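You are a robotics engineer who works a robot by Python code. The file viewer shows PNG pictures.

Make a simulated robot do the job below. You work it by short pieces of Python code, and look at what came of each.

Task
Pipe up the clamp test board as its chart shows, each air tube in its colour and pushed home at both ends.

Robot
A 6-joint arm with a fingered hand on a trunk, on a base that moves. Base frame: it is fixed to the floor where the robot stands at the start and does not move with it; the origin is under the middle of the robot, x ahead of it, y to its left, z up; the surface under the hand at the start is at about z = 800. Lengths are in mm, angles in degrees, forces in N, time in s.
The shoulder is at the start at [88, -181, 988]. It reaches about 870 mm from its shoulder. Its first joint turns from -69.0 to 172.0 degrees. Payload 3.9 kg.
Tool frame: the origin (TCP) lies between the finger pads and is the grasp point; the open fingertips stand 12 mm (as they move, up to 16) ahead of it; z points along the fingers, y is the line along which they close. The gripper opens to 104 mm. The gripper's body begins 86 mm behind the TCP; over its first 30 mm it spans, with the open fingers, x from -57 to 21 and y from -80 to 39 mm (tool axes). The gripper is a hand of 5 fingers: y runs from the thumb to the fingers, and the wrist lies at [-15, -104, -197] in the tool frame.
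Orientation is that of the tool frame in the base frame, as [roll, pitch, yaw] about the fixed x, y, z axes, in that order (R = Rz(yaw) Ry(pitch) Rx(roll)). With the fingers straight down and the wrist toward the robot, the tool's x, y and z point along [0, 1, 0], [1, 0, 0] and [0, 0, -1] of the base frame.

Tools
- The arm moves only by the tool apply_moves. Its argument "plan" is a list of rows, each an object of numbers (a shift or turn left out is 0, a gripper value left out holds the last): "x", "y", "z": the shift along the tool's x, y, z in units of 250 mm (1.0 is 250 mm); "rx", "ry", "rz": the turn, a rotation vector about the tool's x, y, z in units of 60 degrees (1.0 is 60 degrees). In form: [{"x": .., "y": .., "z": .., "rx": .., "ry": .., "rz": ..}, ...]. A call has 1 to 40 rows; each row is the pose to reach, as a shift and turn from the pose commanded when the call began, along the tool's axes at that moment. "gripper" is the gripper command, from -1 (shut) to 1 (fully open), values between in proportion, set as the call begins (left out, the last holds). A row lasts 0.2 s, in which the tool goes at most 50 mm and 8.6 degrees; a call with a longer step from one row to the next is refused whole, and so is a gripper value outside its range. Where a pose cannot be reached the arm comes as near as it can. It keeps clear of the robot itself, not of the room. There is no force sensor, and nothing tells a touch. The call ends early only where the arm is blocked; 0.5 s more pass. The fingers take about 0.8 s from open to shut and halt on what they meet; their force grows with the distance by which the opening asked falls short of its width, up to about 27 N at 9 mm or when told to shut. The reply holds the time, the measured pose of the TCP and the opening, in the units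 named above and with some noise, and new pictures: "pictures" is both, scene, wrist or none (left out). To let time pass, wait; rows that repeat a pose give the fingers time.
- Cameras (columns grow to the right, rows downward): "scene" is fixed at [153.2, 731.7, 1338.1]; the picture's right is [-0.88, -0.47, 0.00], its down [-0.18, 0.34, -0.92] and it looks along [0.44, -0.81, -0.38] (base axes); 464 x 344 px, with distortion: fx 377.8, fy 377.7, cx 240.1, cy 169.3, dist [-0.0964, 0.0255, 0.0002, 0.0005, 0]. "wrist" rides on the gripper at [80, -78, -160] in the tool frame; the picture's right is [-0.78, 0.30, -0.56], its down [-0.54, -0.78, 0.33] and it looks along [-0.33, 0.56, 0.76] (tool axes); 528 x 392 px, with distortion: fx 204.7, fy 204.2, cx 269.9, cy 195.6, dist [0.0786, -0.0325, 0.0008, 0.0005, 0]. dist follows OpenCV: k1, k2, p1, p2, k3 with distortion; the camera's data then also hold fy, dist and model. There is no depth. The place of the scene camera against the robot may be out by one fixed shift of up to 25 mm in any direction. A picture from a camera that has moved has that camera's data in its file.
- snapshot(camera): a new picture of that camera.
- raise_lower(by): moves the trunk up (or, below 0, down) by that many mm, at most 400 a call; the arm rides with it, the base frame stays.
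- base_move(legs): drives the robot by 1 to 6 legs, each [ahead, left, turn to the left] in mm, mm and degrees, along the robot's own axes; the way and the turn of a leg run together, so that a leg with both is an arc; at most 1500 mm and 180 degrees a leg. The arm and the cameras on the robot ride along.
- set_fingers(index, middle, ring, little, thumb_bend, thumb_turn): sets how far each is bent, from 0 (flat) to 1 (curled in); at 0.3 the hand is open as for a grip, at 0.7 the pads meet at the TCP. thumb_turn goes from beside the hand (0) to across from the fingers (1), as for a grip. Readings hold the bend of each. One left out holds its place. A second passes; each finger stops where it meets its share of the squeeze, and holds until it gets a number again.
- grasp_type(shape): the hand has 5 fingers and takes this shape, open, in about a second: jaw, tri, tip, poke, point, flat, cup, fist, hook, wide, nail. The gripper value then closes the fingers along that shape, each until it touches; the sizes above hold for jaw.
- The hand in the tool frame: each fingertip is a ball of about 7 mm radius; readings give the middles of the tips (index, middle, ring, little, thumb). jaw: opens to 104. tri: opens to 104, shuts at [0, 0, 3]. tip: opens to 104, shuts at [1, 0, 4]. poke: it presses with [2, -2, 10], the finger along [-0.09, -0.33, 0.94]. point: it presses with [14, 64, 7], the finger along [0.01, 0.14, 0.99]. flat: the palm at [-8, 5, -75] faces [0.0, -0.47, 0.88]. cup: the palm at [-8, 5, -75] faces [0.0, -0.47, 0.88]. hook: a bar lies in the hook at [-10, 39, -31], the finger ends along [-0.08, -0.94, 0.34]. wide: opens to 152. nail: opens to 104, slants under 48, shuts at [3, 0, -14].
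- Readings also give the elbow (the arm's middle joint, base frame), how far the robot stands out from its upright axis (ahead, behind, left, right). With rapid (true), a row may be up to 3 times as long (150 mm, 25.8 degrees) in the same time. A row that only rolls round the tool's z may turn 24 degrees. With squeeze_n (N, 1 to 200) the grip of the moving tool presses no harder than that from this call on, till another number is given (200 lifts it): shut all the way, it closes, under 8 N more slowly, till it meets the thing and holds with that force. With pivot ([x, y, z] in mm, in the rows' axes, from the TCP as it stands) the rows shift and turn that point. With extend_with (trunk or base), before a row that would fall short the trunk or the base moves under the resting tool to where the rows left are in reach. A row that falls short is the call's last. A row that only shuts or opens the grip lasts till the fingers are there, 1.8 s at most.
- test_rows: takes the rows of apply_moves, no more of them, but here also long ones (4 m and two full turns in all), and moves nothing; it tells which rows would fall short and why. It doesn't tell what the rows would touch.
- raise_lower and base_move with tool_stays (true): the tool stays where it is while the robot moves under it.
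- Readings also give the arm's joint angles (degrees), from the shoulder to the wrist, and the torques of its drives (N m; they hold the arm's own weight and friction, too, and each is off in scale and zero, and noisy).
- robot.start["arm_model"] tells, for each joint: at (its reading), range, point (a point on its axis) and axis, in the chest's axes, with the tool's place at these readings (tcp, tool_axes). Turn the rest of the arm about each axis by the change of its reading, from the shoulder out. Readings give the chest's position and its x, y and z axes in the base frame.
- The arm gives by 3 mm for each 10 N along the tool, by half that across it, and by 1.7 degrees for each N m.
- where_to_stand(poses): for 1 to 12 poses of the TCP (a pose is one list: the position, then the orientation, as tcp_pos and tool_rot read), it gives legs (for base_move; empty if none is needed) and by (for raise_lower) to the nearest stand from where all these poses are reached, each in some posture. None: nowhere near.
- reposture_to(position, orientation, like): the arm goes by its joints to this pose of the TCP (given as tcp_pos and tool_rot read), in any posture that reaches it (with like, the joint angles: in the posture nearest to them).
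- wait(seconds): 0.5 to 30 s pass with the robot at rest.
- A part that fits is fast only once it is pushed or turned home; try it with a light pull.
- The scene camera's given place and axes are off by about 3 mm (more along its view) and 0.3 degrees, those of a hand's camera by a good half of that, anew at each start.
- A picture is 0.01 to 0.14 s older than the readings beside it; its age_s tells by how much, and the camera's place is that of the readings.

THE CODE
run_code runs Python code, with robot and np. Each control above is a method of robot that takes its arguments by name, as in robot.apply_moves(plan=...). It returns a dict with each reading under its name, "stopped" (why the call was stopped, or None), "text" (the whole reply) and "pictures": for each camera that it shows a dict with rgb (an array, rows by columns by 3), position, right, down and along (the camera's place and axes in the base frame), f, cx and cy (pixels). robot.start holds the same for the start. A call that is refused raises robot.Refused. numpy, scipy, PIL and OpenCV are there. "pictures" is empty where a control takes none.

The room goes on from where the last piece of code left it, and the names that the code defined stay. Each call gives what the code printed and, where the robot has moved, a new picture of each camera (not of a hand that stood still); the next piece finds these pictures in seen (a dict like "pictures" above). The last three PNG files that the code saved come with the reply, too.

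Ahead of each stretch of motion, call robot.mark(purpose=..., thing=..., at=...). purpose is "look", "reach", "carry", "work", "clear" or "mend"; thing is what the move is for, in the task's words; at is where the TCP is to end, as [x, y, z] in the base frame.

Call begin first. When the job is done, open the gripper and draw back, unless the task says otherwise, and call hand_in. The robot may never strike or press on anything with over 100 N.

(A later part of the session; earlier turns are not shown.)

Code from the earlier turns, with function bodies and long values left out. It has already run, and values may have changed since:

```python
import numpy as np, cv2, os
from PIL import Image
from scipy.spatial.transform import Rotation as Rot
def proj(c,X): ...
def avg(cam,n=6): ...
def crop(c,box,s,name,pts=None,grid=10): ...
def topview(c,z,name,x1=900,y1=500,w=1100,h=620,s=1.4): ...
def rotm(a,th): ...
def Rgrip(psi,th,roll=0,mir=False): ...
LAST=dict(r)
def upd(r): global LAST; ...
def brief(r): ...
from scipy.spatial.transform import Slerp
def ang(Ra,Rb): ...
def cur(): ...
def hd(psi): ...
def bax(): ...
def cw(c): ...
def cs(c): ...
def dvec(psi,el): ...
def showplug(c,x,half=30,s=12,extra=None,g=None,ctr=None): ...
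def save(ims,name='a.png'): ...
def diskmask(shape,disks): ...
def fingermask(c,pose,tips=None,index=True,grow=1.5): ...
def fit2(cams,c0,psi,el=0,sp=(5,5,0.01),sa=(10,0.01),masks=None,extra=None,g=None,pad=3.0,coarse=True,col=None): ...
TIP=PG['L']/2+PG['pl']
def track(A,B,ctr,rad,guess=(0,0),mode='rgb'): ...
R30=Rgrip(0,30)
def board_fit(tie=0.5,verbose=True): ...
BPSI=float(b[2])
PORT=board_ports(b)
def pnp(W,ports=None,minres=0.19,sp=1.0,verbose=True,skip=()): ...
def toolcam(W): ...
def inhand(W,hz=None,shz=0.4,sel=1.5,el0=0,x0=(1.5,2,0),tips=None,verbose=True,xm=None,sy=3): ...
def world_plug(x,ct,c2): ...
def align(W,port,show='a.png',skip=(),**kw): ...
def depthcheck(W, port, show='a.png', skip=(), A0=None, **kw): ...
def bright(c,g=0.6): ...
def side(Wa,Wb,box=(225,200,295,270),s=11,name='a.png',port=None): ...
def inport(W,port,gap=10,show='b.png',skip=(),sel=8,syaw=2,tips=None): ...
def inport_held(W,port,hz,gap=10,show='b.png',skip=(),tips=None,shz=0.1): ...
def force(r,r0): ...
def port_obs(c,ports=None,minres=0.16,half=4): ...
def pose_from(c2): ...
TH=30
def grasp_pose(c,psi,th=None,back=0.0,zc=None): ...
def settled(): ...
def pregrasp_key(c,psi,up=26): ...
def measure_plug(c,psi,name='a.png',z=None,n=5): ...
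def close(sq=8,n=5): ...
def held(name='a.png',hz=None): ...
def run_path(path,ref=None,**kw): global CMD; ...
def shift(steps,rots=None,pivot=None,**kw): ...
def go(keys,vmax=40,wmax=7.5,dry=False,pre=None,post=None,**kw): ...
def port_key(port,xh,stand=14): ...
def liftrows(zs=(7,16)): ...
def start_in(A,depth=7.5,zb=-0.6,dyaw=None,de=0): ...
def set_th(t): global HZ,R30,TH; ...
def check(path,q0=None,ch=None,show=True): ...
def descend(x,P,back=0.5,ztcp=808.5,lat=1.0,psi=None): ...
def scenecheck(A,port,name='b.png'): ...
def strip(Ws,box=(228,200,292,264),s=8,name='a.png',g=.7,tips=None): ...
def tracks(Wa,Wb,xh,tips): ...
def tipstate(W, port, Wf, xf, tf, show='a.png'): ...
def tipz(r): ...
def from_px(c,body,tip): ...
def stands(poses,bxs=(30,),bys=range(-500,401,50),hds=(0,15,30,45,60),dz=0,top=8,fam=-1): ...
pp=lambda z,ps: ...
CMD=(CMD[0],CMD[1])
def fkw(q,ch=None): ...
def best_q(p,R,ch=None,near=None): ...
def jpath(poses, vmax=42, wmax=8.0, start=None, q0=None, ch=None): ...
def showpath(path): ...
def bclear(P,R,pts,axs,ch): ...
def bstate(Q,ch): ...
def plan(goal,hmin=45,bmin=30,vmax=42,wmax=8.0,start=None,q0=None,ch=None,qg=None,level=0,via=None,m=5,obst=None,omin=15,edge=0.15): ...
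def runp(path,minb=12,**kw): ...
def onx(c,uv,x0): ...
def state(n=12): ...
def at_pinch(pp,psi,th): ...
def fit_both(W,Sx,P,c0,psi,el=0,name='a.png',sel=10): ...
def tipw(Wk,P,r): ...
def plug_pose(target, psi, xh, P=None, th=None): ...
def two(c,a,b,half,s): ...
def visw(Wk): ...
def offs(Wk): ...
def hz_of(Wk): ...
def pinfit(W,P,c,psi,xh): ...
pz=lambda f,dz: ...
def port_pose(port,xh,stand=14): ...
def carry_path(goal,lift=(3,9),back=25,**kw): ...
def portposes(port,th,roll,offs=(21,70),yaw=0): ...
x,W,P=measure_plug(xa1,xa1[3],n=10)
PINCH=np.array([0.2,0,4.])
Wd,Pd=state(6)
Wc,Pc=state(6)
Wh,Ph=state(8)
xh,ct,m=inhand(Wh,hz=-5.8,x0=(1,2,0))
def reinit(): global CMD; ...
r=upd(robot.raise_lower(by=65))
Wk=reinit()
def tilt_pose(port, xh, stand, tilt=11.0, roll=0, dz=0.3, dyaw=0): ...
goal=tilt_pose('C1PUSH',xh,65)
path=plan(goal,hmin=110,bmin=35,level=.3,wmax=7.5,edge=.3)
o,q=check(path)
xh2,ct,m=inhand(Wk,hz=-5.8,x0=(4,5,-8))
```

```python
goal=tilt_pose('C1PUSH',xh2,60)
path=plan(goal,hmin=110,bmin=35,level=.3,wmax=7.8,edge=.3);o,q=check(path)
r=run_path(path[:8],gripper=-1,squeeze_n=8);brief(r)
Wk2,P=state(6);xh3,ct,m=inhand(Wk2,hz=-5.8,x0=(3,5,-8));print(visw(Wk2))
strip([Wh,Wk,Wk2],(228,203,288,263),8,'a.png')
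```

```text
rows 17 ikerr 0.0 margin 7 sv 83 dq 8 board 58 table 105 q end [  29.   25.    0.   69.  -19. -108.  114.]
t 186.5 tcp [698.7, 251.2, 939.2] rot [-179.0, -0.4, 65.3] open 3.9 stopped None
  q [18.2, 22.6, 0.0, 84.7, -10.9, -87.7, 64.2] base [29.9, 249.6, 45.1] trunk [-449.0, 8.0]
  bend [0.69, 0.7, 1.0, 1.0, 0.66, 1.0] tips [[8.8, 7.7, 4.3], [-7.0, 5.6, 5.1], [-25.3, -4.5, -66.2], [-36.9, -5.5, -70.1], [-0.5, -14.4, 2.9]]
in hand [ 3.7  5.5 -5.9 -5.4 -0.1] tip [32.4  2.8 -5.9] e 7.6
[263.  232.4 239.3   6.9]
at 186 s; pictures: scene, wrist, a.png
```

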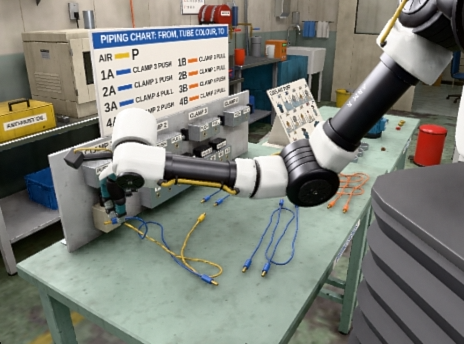

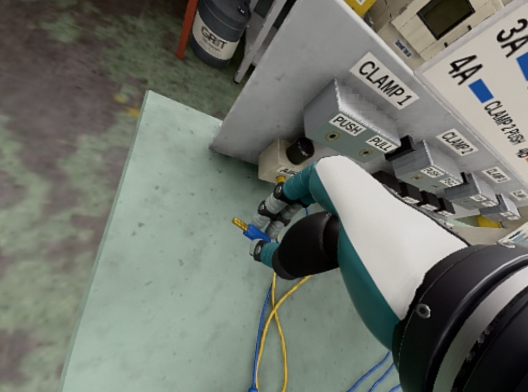

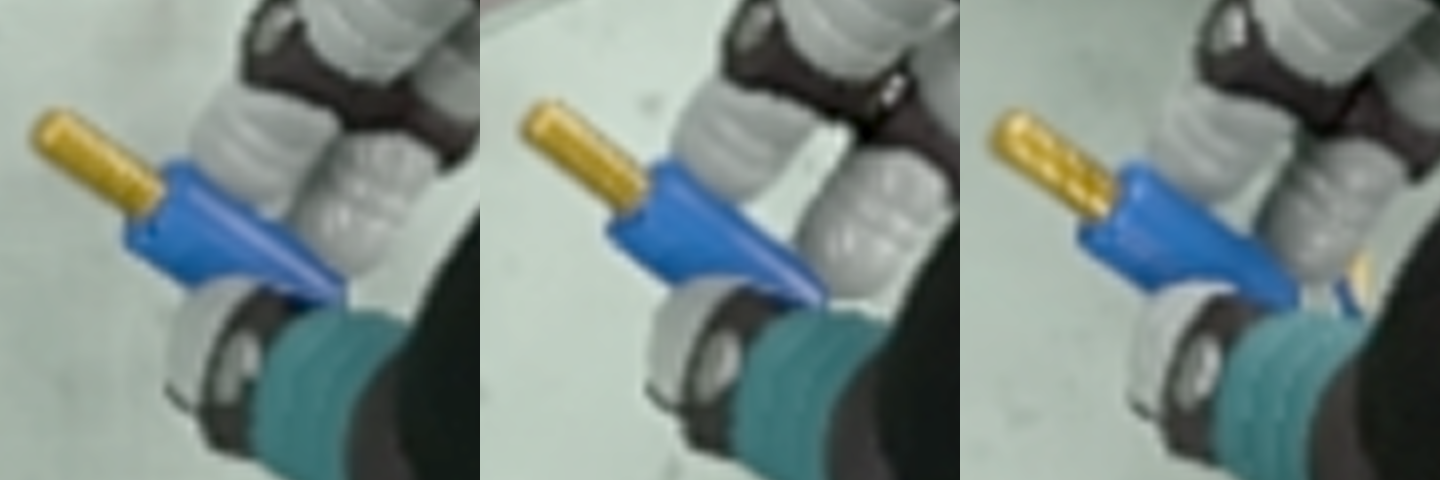

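```python
Sx=avg('scene',16);Wk2,P=state(16)
def fingermask3(c,pose,grow=1.0,tips=None):
    p,R=pose;tips=np.array(tips or LAST['fingertips']);m=fingermask(c,pose,list(tips),grow=grow)
    if tips[1][2]>-10:
        D=[]
        for s,r_ in [(0,7),(.5,7.5),(1,8.5)]:
            X=p+R@(tips[1]+s*np.array([0,9,-16]));D.append((proj(c,X)[0],r_*c['f']/((X-c['position'])@c['along'])+grow))
        m=m|diskmask(c['rgb'].shape,D)
    return m
def both(W,Sx,P,xh,name='a.png'):
    X,d=world_plug(xh,toolcam(W),cw(W));psi=np.degrees(np.arctan2(d[1],d[0]));el=np.degrees(np.arcsin(d[2]))
    x,sd,e=fit2([cw(W),cs(Sx)],X,psi,el,sp=(3,3,3),sa=(6,6),masks=[fingermask3(cw(W),P),fingermask3(cs(Sx),P,.5)],coarse=False)
    M=R30@P[1].T;c=M@(x[:3]-P[0]);d=M@dvec(x[3],x[4]);xh=np.r_[c,np.degrees(np.arctan2(d[1],d[0])),np.degrees(np.arcsin(d[2]))]
    print('both: in hand',xh,'sd',sd,'tip',c+TIP*d,'e %.1f'%e)
    save([showplug(bright(cw(W),.8),x,30,11),showplug(bright(cs(Sx),.8),x,16,20)],name);return xh,x
xh4,xw=both(Wk2,Sx,P,np.r_[3.7,4.8,-7,-5.4,0])
```

```text
both: in hand [ 2.7  4.1 -8.3 -4.3 -0.2] sd [0.2 0.2 0.5 0.8 1.2] tip [31.6  1.9 -8.3] e 6.7
at 186 s; pictures: a.png
```

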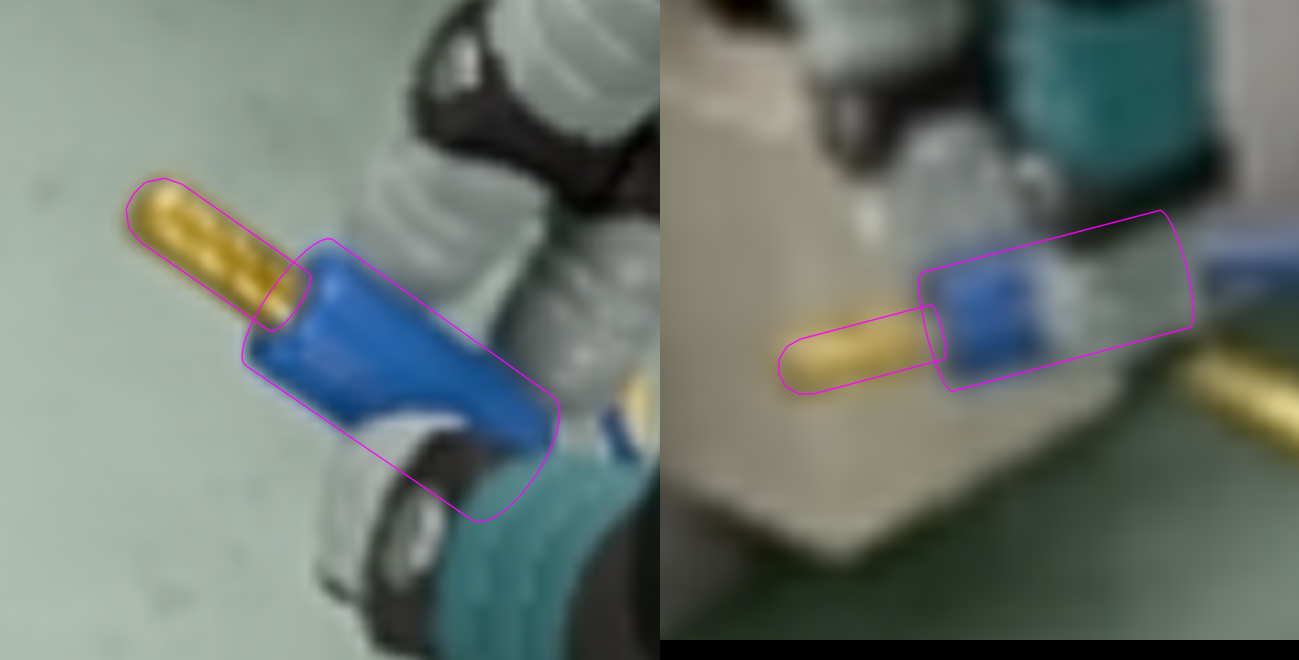

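```python
def sink(Wa,Wb,xh,tips):
    ct=toolcam(Wa);d=dvec(xh[3],xh[4]);o={}
    L=[('front',xh[:3]+11*d+[0,0,2],5,'c'),('pin',xh[:3]+22*d,6,'c'),('idx',R30@(np.array(tips[0])+[2,5,-9]),6,'rgb'),('th',R30@(np.array(tips[4])+[4,-4,-8]),6,'rgb')]
    if tips[1][2]>-10:L.append(('mid',R30@(np.array(tips[1])+[0,4,-7]),5,'rgb'))
    for nm,X,rad,md in L:o[nm]=track(Wa,Wb,proj(ct,X)[0],rad,(0,0),md)[0]
    print({k:v.round(1).tolist() for k,v in o.items()});return o
tips2=LAST['fingertips']
goal=tilt_pose('C1PUSH',xh4,55)
path=plan(goal,hmin=110,bmin=35,level=.3,wmax=8.3,edge=.3)
r=runp(path,gripper=-1,squeeze_n=3)
Wk3,P=state(12);print(visw(Wk3));xh5,ct,m=inhand(Wk3,hz=-8.3,x0=(3,4,-5));sink(Wk2,Wk3,xh4,tips2)
strip([Wk2,Wk3],(228,203,288,263),11,'a.png')
```

```text
rows 10 ikerr 0.0 margin 6 sv 77 dq 7 board 54 table 142 q end [  32.   25.    0.   65.  -18. -109.  117.]
t 188.9 tcp [724.3, 173.2, 980.8] rot [179.3, -11.1, 1.8] open 0.2 stopped None
  q [31.4, 25.0, 0.0, 67.3, -18.0, -110.3, 116.5] base [29.9, 249.6, 45.1] trunk [-449.0, 8.0]
  bend [0.7, 0.71, 0.96, 0.97, 0.69, 1.0] tips [[8.9, 5.9, 4.6], [-8.6, 3.2, 3.6], [-24.5, -7.7, -56.5], [-37.0, -8.3, -62.9], [-0.1, -7.4, 2.2]]
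[263.  241.7 245.9   4.2]
in hand [ 2.8  3.8 -8.3 -5.1  0. ] tip [31.6  1.3 -8.3] e 1.2
{'front': [2.3, -6.9], 'pin': [3.6, 4.9], 'idx': [-1.0, 5.2], 'th': [-0.7, 7.0], 'mid': [-1.3, 1.7]}
at 189 s; pictures: scene, wrist, a.png
```

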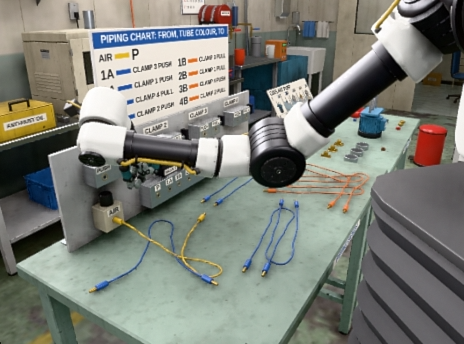

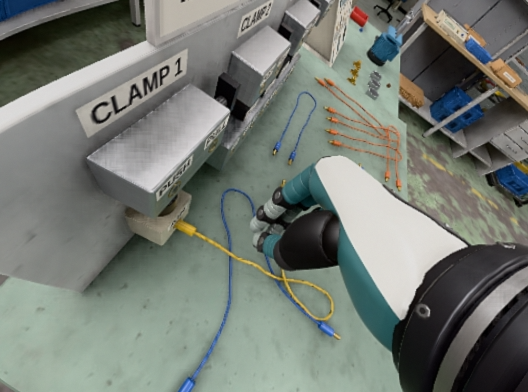

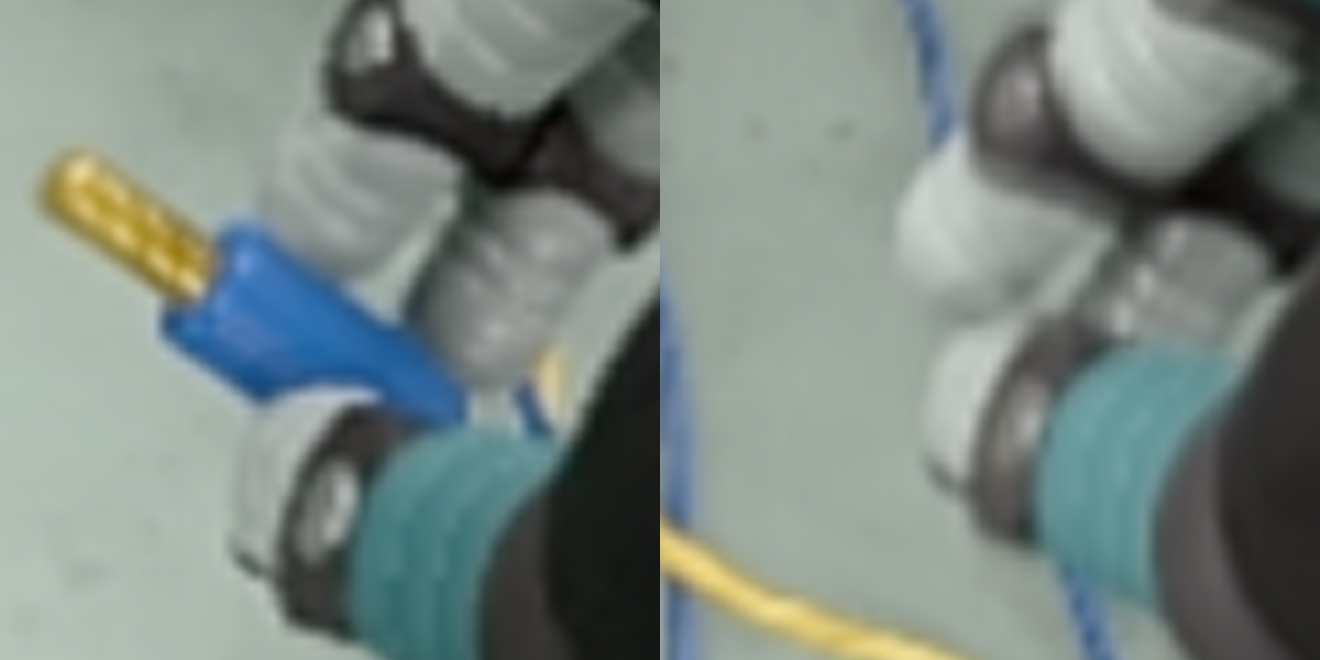

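```python
S=avg('scene',8);a,psi=from_px(cs(S),(102,285),(90,291));xa1,sd,e=fit2([cs(S)],a,psi);print(xa1,sd,e)
topview(cs(S),803,'c.png',900,420,720,560,1.6)
robot.mark(purpose='mend',thing='dropped plug of the blue air tube',at=[float(xa1[0]),float(xa1[1]),826.])
tgt=(np.array([xa1[0],xa1[1],828.]),Rgrip(xa1[3],0))
path=plan(tgt,hmin=50,bmin=35,wmax=8.2);r=runp(path,gripper=-0.5,squeeze_n=8)
x,W,P=measure_plug(xa1,xa1[3],n=10)
```

```text
[700.4 320.3 806.3  75.1  -0. ] [0.3 0.3 0.  1.1 0. ] 5.64681453140464
rows 11 ikerr 0.0 margin 9 sv 81 dq 6 board 53 table 32 q end [ 24.  12.   0.  57. -22. -62.  64.]
t 195.0 tcp [699.7, 320.2, 830.6] rot [-179.9, 0.2, 75.0] open 26.7 stopped None
  q [23.5, 12.0, 0.0, 59.1, -22.0, -63.5, 63.5] base [29.9, 249.6, 45.1] trunk [-449.0, 8.0]
  bend [0.6, 0.6, 0.95, 0.96, 0.6, 1.0] tips [[8.8, 20.3, 3.5], [-8.9, 19.8, 4.4], [-24.5, -7.7, -56.5], [-36.9, -8.1, -61.8], [-0.3, -20.7, 3.6]]
plug [702.4 319.4 806.3  74.6  -0. ] e 6.3 hand [701.5 319.  830.3]
at 195 s; pictures: scene, wrist, c.png, a.png
```

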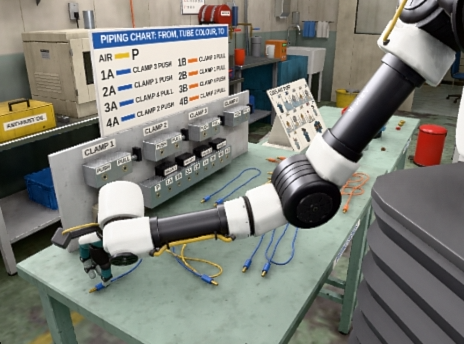

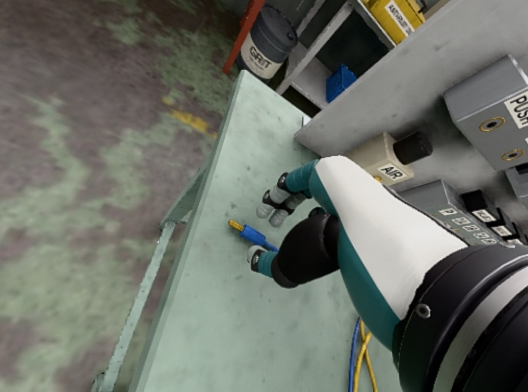

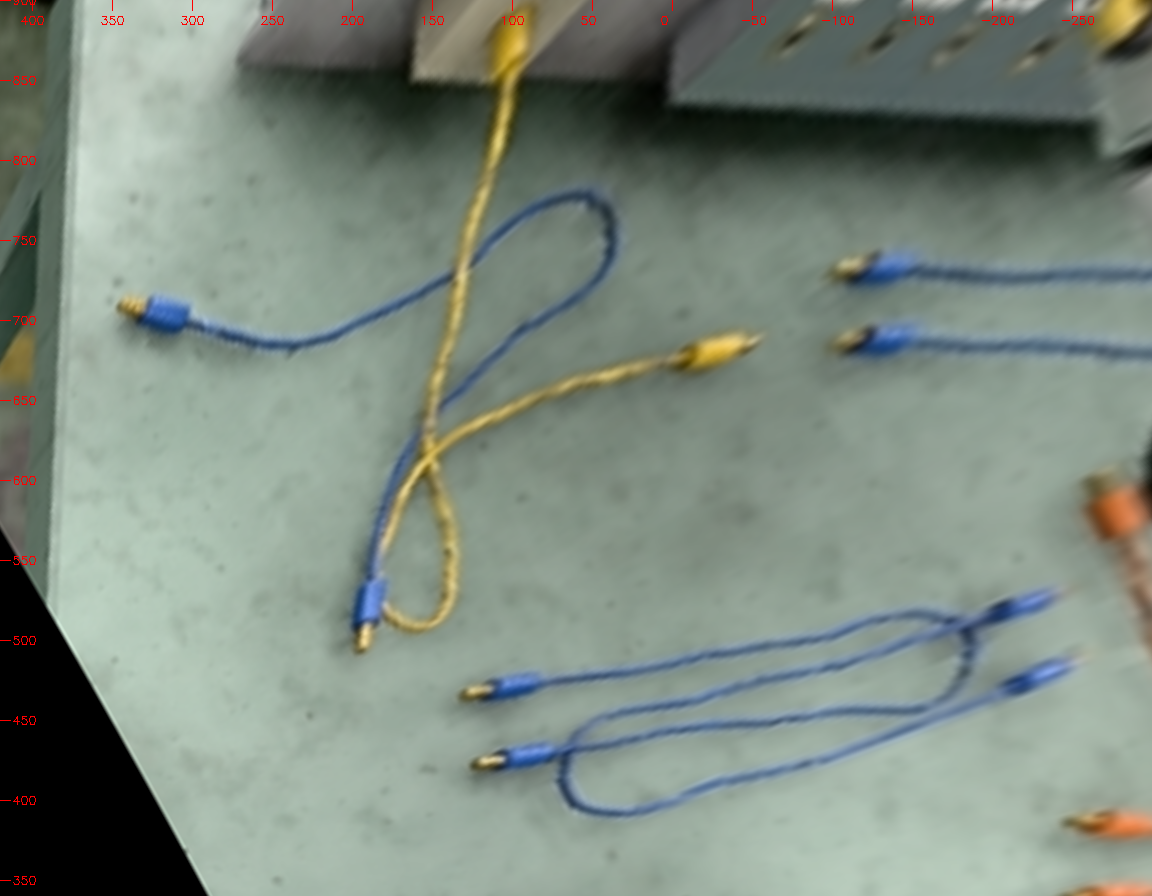

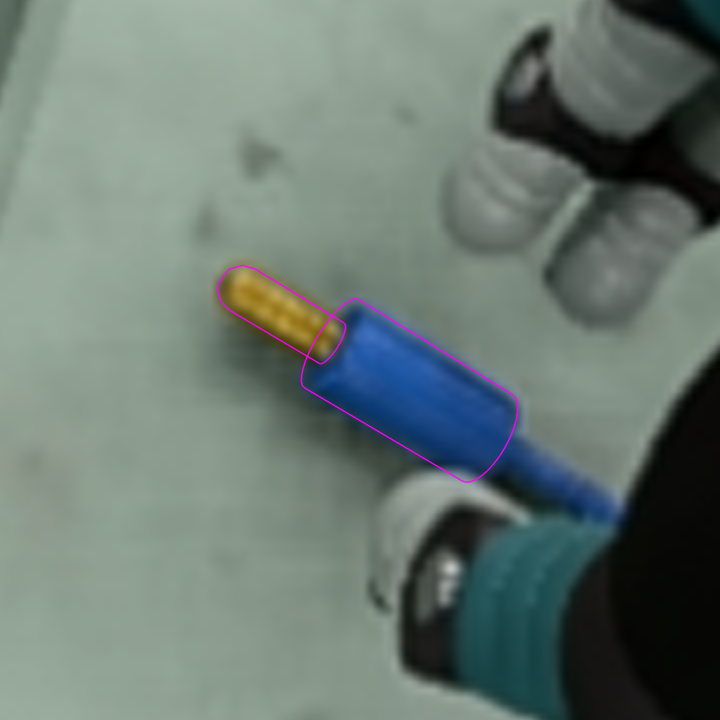

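```python
def watch(label,Wref,xh,tips):
    Wk=avg('wrist',5);r=LAST
    xx,ct,m=inhand(Wk,hz=xh[2],x0=(xh[0],xh[1],xh[3]),verbose=False)
    print(label,'t',r['time_s'],'visw %.1f'%visw(Wk)[3],'in hand',xx[[0,1,3]],'tips',[r['fingertips'][j] for j in (0,1,4)],'open',r['opening']);return Wk
r=descend(x,P,back=-1.5,ztcp=809.8,lat=0.5)
r=close(8,6);xh=np.array([0.5,3,-5.8,-3,0]);tips2=r['fingertips'];Ws=[watch('closed',None,xh,tips2)]
r=run_path(liftrows((2,4,6)));Ws.append(watch('lifted',None,xh,tips2))
for i in range(4):
    r=upd(robot.wait(seconds=0.5 if i<2 else 1.0));Ws.append(watch('wait',None,xh,tips2))
ims=[crop(bright(w_,.7),(232,205,290,258),8,None,None,0) for w_ in Ws]
Image.fromarray(np.vstack([np.hstack(ims[:3]),np.hstack(ims[3:])])).save('a.png')
```

```text
rows 5 ikerr 0.0 margin 35 sv 77 dq 3 board 114 table 14 q end [ 26.  12.   0.  51. -24. -58.  66.]
t 196.2 tcp [701.8, 321.3, 812.4] rot [-179.9, 0.3, 74.9] open 26.7 stopped None
  q [24.8, 11.5, 0.0, 53.7, -23.5, -59.6, 65.5] base [29.9, 249.6, 45.1] trunk [-449.0, 8.0]
  bend [0.6, 0.6, 0.95, 0.96, 0.6, 1.0] tips [[8.8, 20.3, 3.5], [-8.9, 19.8, 4.4], [-24.5, -7.7, -56.5], [-36.9, -8.1, -61.8], [-0.3, -20.7, 3.6]]
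t 198.3 tcp [701.9, 321.2, 812.7] rot [-179.9, 0.2, 74.9] open 7.6 stopped None
  q [24.7, 11.6, 0.0, 53.7, -23.5, -59.6, 65.4] base [30.0, 249.6, 45.1] trunk [-449.0, 8.0]
  bend [0.68, 0.68, 1.0, 1.0, 0.67, 1.0] tips [[8.3, 9.4, 4.7], [-9.1, 9.0, 3.8], [-24.3, -7.5, -64.0], [-37.1, -5.6, -69.1], [-0.1, -11.9, 3.5]]
closed t 198.3 visw 8.3 in hand [-1.1  2.4 -4.2] tips [[8.3, 9.4, 4.7], [-9.1, 9.0, 3.8], [-0.1, -11.9, 3.5]] open 7.6
lifted t 199.2 visw 8.0 in hand [-1.   2.6 -4.7] tips [[8.3, 9.4, 4.7], [-9.1, 9.0, 3.8], [-0.1, -11.9, 3.5]] open 7.6
wait t 199.7 visw 7.9 in hand [-1.1  2.6 -4.8] tips [[8.3, 9.4, 4.7], [-9.1, 9.0, 3.8], [-0.1, -11.9, 3.5]] open 7.6
wait t 200.2 visw 8.0 in hand [-1.1  2.6 -4.6] tips [[8.3, 9.4, 4.7], [-9.1, 9.0, 3.8], [-0.1, -11.9, 3.5]] open 7.6
wait t 201.2 visw 8.0 in hand [-1.   2.9 -4.7] tips [[8.3, 9.4, 4.7], [-9.1, 9.0, 3.8], [-0.1, -11.9, 3.5]] open 6.2
wait t 202.2 visw 8.0 in hand [-1.   2.9 -4.7] tips [[8.3, 9.4, 4.7], [-9.1, 9.0, 3.8], [-0.1, -11.9, 3.5]] open 6.2
at 202 s; pictures: scene, wrist, a.png
```

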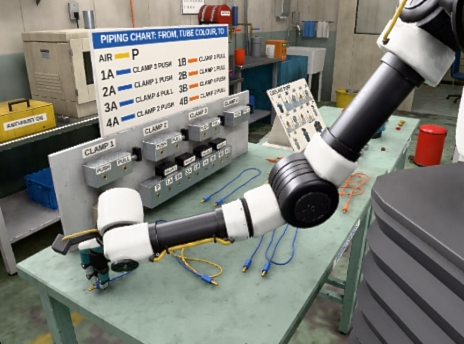

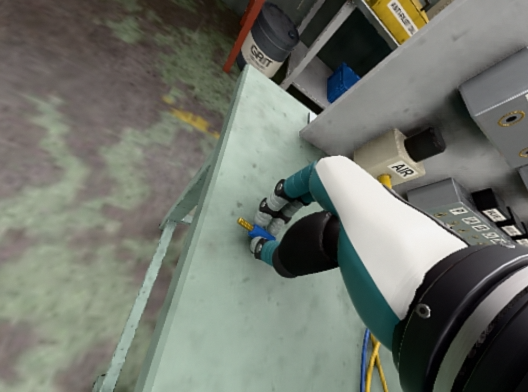

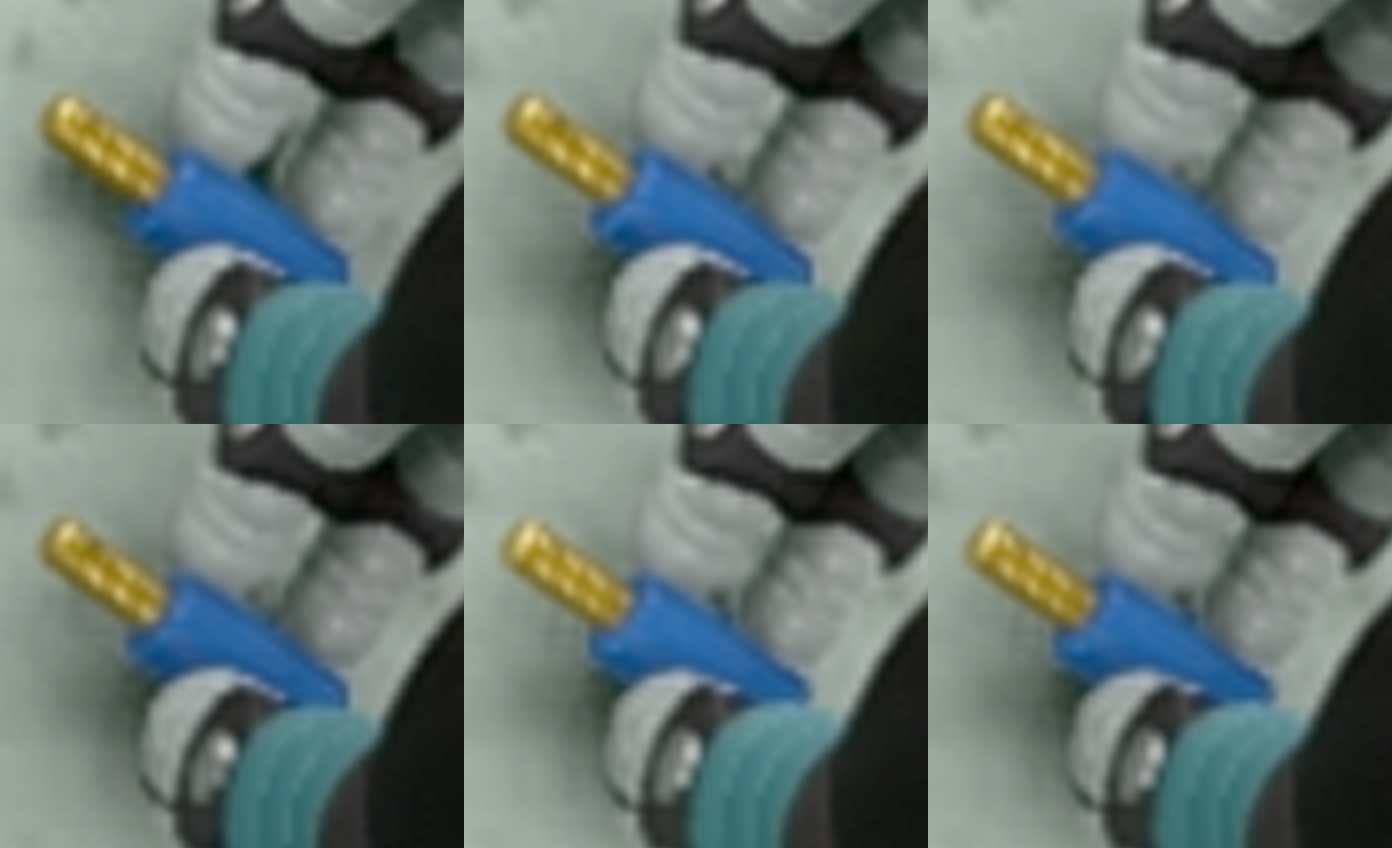

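```python
Ws=[]
for sq in (14,22):
    r=upd(robot.apply_moves(plan=[dict(x=0)]*3,gripper=-1,squeeze_n=sq));Ws.append(watch('sq%d'%sq,None,xh,tips2))
    for i in range(2):
        r=upd(robot.wait(seconds=0.7));Ws.append(watch('wait',None,xh,tips2))
    if visw(Ws[-1])[3]<5.5:break
ims=[crop(bright(w_,.7),(232,205,290,258),8,None,None,0) for w_ in Ws]
Image.fromarray(np.vstack([np.hstack(ims[i:i+3]) for i in range(0,len(ims),3)])).save('a.png')
```

```text
sq14 t 202.9 visw 6.8 in hand [-1.2  3.  -4.5] tips [[9.5, 9.7, 4.0], [-10.4, 9.1, 3.9], [0.3, -11.7, 2.3]] open 5.3
wait t 203.6 visw 6.8 in hand [-1.1  3.1 -4.7] tips [[9.5, 9.7, 4.0], [-10.4, 9.1, 3.9], [0.3, -11.7, 2.3]] open 5.2
wait t 204.3 visw 6.8 in hand [-1.2  3.1 -4.7] tips [[9.5, 9.7, 4.0], [-10.4, 9.1, 3.9], [0.3, -11.7, 2.3]] open 5.2
sq22 t 205.4 visw 7.0 in hand [ 2.4  7.3 -2.6] tips [[9.8, 4.5, 3.9], [-9.2, 5.7, 4.4], [0.1, -4.8, 2.2]] open 0.1
wait t 206.4 visw 6.7 in hand [ 2.4  6.7 -2.6] tips [[8.2, 3.6, 2.6], [-8.7, 5.4, 3.7], [-1.0, -3.8, 2.9]] open 0.1
wait t 207.1 visw 6.9 in hand [ 2.3  6.7 -2.5] tips [[8.2, 3.6, 2.6], [-8.7, 5.4, 3.7], [-1.0, -3.8, 2.9]] open 0.1
at 207 s; pictures: scene, wrist, a.png
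```

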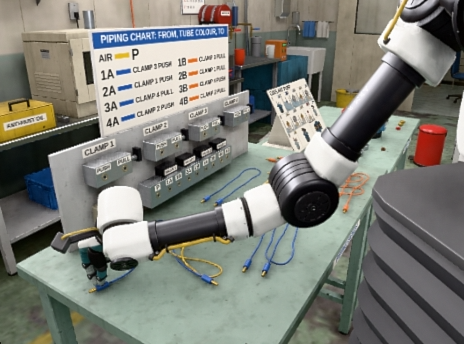

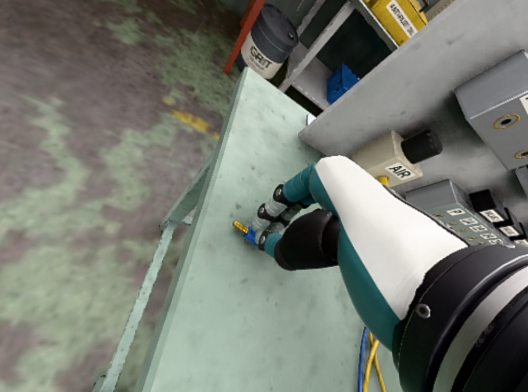

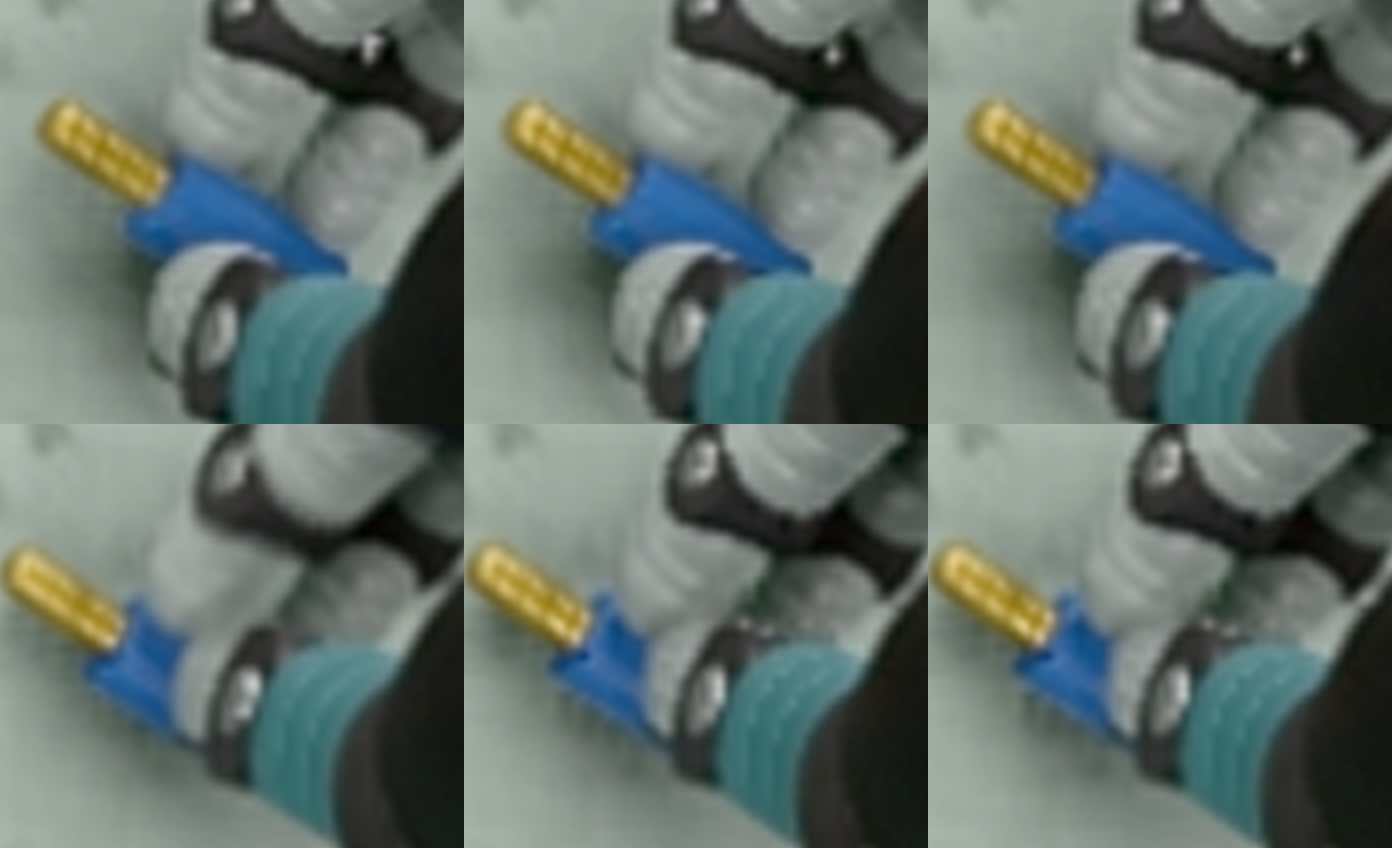

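```python
robot.mark(purpose='mend',thing='plug of the blue air tube',at=[702.,321.,810.])
r=run_path(liftrows((3,5,5)),gripper=-0.5,squeeze_n=8);brief(r)
x,W,P=measure_plug([702,323],73,n=10)
```

```text
t 208.1 tcp [701.8, 321.2, 823.6] rot [-179.9, 0.2, 74.9] open 26.7 stopped None
  q [24.2, 11.8, 0.0, 56.6, -22.6, -61.8, 64.3] base [29.9, 249.6, 45.1] trunk [-449.0, 8.0]
  bend [0.61, 0.61, 0.95, 0.96, 0.6, 1.0] tips [[7.8, 20.2, 4.3], [-7.1, 19.8, 3.5], [-24.6, -6.7, -55.8], [-37.0, -8.5, -62.4], [-0.1, -21.1, 3.4]]
plug [700.8 321.7 806.3  74.6  -0. ] e 6.9 hand [702.  320.9 822.6]
at 208 s; pictures: scene, wrist, a.png
```

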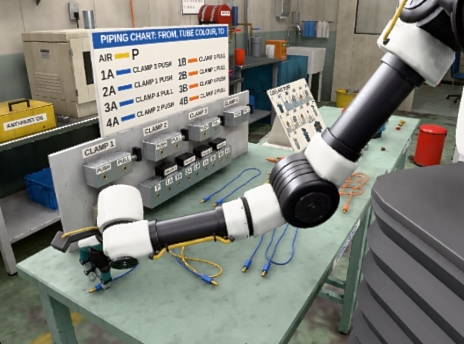

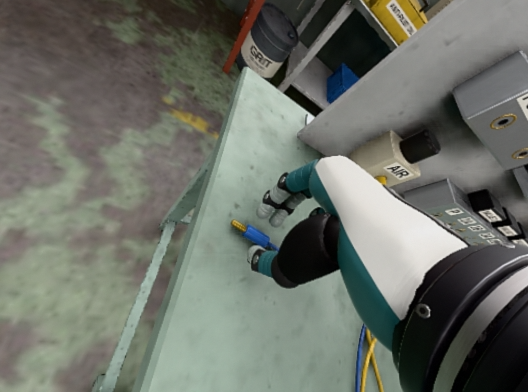

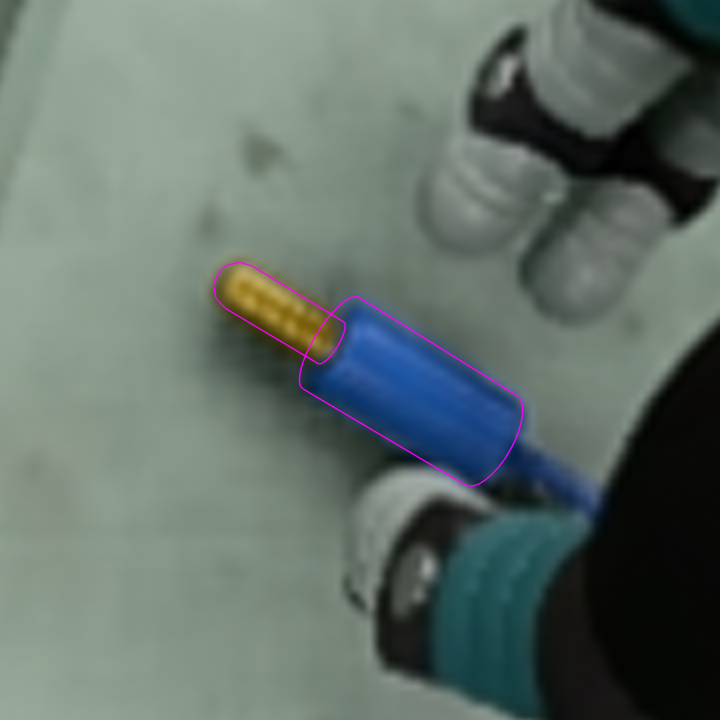

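```python
def descend(x,P,back=0.5,ztcp=809.8,lat=0.5,psi=None,show=False):
    psi=x[3] if psi is None else psi;R=Rgrip(psi,TH);pf=(R30@PINCH)[0]
    pg=np.array([x[0],x[1],0])-pf*hd(psi)-back*hd(x[3])-lat*hd(psi+90);pg[2]=ztcp
    pg[:2]+=0.6*(CMD[0]-P[0])[:2]
    ref=CMD;dz=ref[0][2]-pg[2];sl=Slerp([0,1],Rot.from_matrix([ref[1],R]));path=[];h=min(13,dz-3)
    n=max(1,int(np.ceil(np.linalg.norm((pg-ref[0])[:2])/10)),int(np.ceil(ang(ref[1],R)/6)),int(np.ceil((dz-h)/14)))
    for t in np.linspace(0,1,n+1)[1:]:
        p=ref[0]+(pg-ref[0])*t;p[2]=ref[0][2]-(dz-h)*t;path.append((p,sl(t).as_matrix()))
    path+=[(pg+[0,0,z],R) for z in (h*.5,2,0)]
    o,q=check(path,show=show);assert o[:,0].max()<1 and o[:,1].min()>1.5
    r=run_path(path,ref)
    if show:brief(r)
    return r
r=descend(x,P,back=0.3)
r=close(8,6);xh=np.array([0.8,3,-5.8,-3,0]);Ws=[watch('closed',None,xh,tips2)]
robot.mark(purpose='carry',thing='blue air tube to CLAMP 1 PUSH',at=[float(v) for v in PORT['C1PUSH']-[70,0,-5]])
xh,ct,m=inhand(Ws[0],hz=-6,x0=(0.8,3,-3))
goal=tilt_pose('C1PUSH',xh,55);pre=liftrows((2,5,11))
path=pre+plan(goal,start=pre[-1],hmin=110,bmin=35,level=.3,wmax=7.5,vmax=30,edge=.4);o,q=check(path)
r=run_path(path[:9]);Ws.append(watch('half',None,xh,tips2));print(r['tcp_pos'])
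strip(Ws,(232,205,290,258),10,'a.png')
```

```text
t 211.4 tcp [699.7, 320.7, 811.5] rot [-179.9, 0.2, 74.9] open 8.3 stopped None
  q [24.5, 11.5, 0.0, 54.0, -23.5, -59.8, 65.5] base [30.0, 249.6, 45.1] trunk [-449.0, 8.0]
  bend [0.67, 0.68, 1.0, 1.0, 0.67, 1.0] tips [[8.3, 10.6, 4.0], [-9.2, 10.3, 3.6], [-24.9, -6.6, -62.4], [-36.4, -7.0, -68.0], [-0.3, -10.4, 3.0]]
closed t 211.4 visw 8.0 in hand [ 0.   1.7 -4.1] tips [[8.3, 10.6, 4.0], [-9.2, 10.3, 3.6], [-0.3, -10.4, 3.0]] open 8.3
in hand [-0.1  1.6 -6.  -4.1 -0.1] tip [28.8 -0.5 -6.1] e 5.6
rows 15 ikerr 0.0 margin 7 sv 74 dq 7 board 47 table 16 q end [  33.   25.    0.   63.  -19. -108.  117.]
half t 213.7 visw 7.6 in hand [ 0.1  2.  -3. ] tips [[8.3, 10.6, 4.0], [-9.1, 10.1, 2.7], [0.6, -12.4, 3.3]] open 8.2
[724.5, 245.2, 941.7]
at 214 s; pictures: scene, wrist, a.png
```

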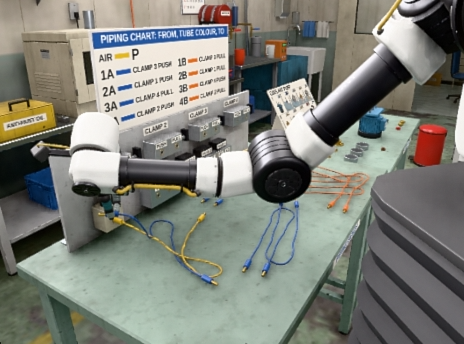

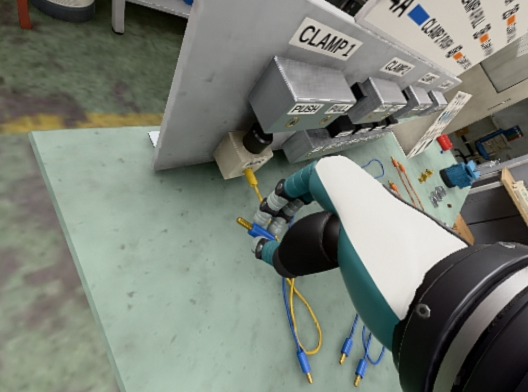

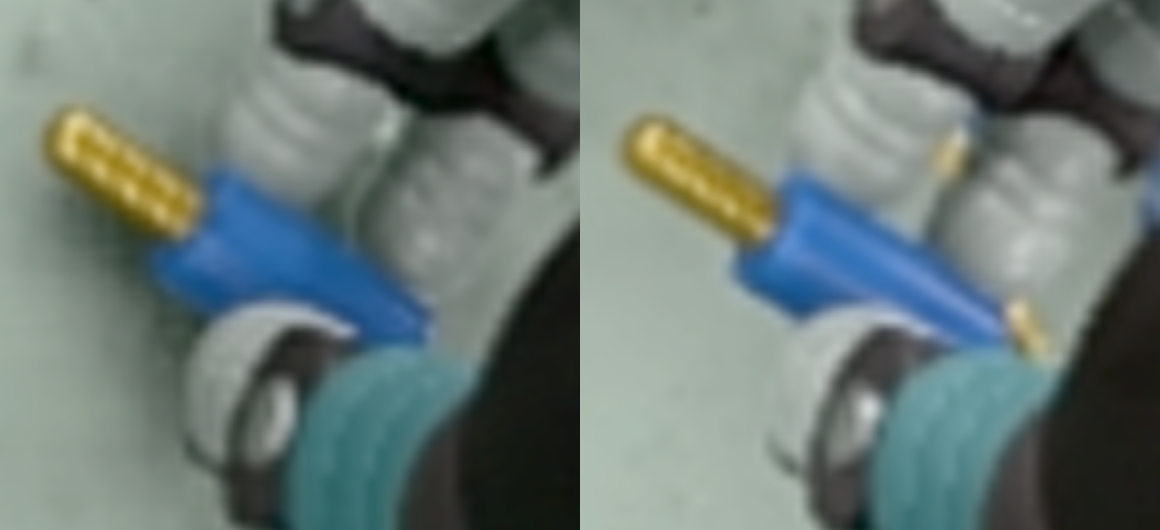

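```python
Sx=avg('scene',16);Wk2,P=state(16)
xh4,xw=both(Wk2,Sx,P,np.r_[0.1,2,-6.2,-3,0],'b.png')
r=run_path(path[9:]);brief(r)
W=avg('wrist',16);print(visw(W))
A=align(W,'C1PUSH',hz=-6.3,x0=(0,2,-3),sel=1.5)
```

```text
both: in hand [-0.   2.  -6.2 -3.4 -0.6] sd [0.1 0.3 0.5 0.8 1.2] tip [28.8  0.2 -6.5] e 11.8
t 215.3 tcp [728.4, 176.5, 978.2] rot [179.4, -11.2, 1.8] open 8.2 stopped None
  q [32.2, 24.7, 0.0, 65.8, -18.3, -109.4, 116.7] base [29.9, 249.6, 45.1] trunk [-449.0, 8.0]
  bend [0.67, 0.68, 1.0, 1.0, 0.67, 1.0] tips [[8.3, 10.6, 4.0], [-9.1, 10.1, 2.7], [-24.9, -4.2, -65.6], [-37.4, -5.9, -70.6], [-0.9, -10.7, 2.9]]
[263.  228.  235.2   7.2]
pnp [ 0.8 -1.7  2.  -0.1 -0.   0. ] {'C1PUSH': [0.6, -0.0], 'C1PULL': [-1.7, -0.0]}
in hand [-0.2  2.  -6.3 -4.  -0.1] tip [28.6  0.  -6.4] e 8.2
tip - port (in, left, up) [-56.2  -2.6   1.4] yaw 0.5 el 11.0
at 215 s; pictures: scene, wrist, b.png, a.png
```

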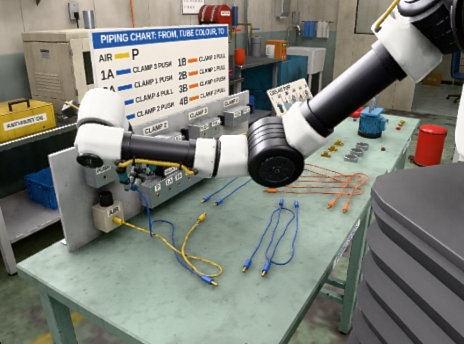

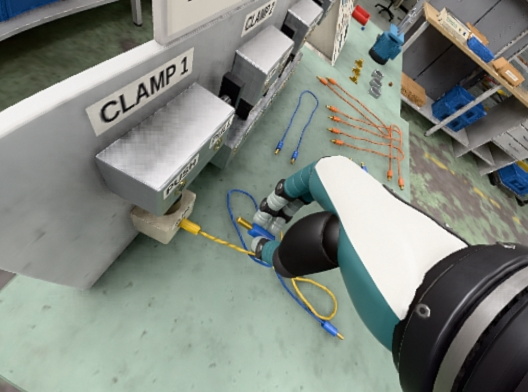

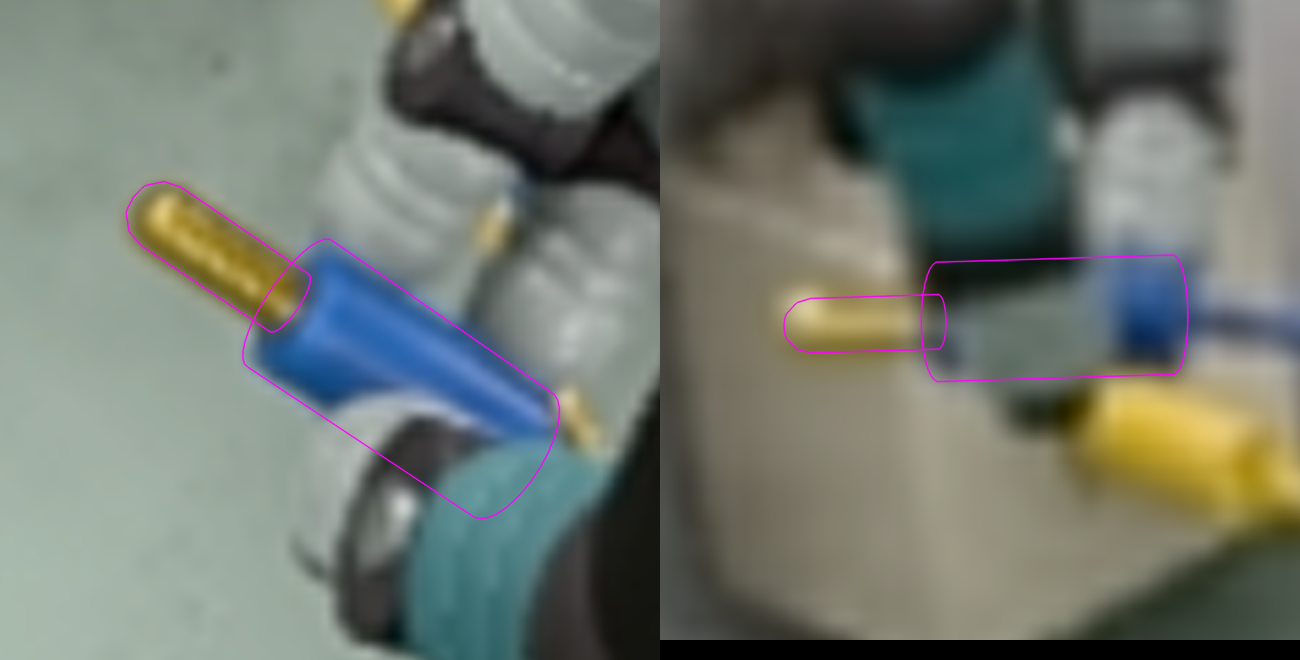

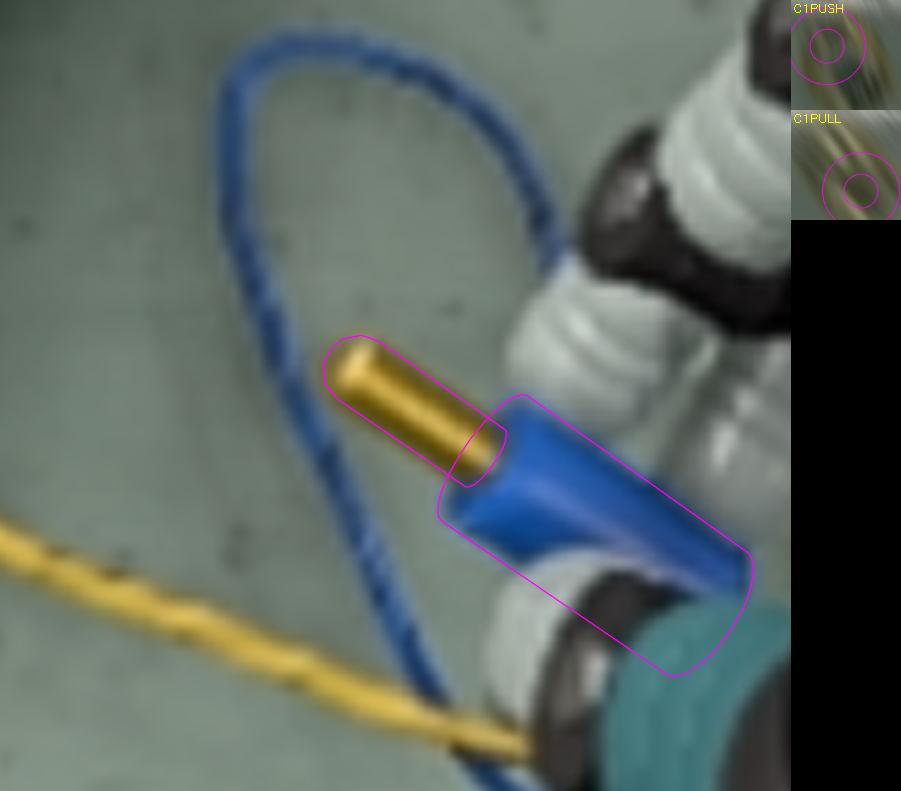

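```python
def ringov(c,ports,box,s,g=.8,extra=()):
    n,u,w=bax();im=crop(bright(c,g),box,s,None,None,10);t=np.linspace(0,2*np.pi,40)
    for k in ports:
        for r_ in (3.4,7.7):
            H=proj(c,PORT[k]+r_*(np.outer(np.cos(t),u)+np.outer(np.sin(t),w)))
            cv2.polylines(im,[np.round((H-box[:2])*s*8).astype(np.int32)],True,(255,0,255),1,cv2.LINE_AA,3)
    for L in extra:
        H=proj(c,L);cv2.polylines(im,[np.round((H-box[:2])*s*8).astype(np.int32)],False,(0,255,255),1,cv2.LINE_AA,3)
    return im
save([ringov(cw(W),['C1PUSH','C1PULL'],np.array([90,70,250,225]),7)],'a.png')
save([ringov(cw(Wk2),['C1PUSH','C1PULL'],np.array([235,45,400,170]),7)],'b.png')
save([ringov(cw(Ws[0]),['C1PUSH','C1PULL'],np.array([400,40,528,200]),6)],'c.png')
```

```text
at 215 s; pictures: a.png, b.png, c.png
```

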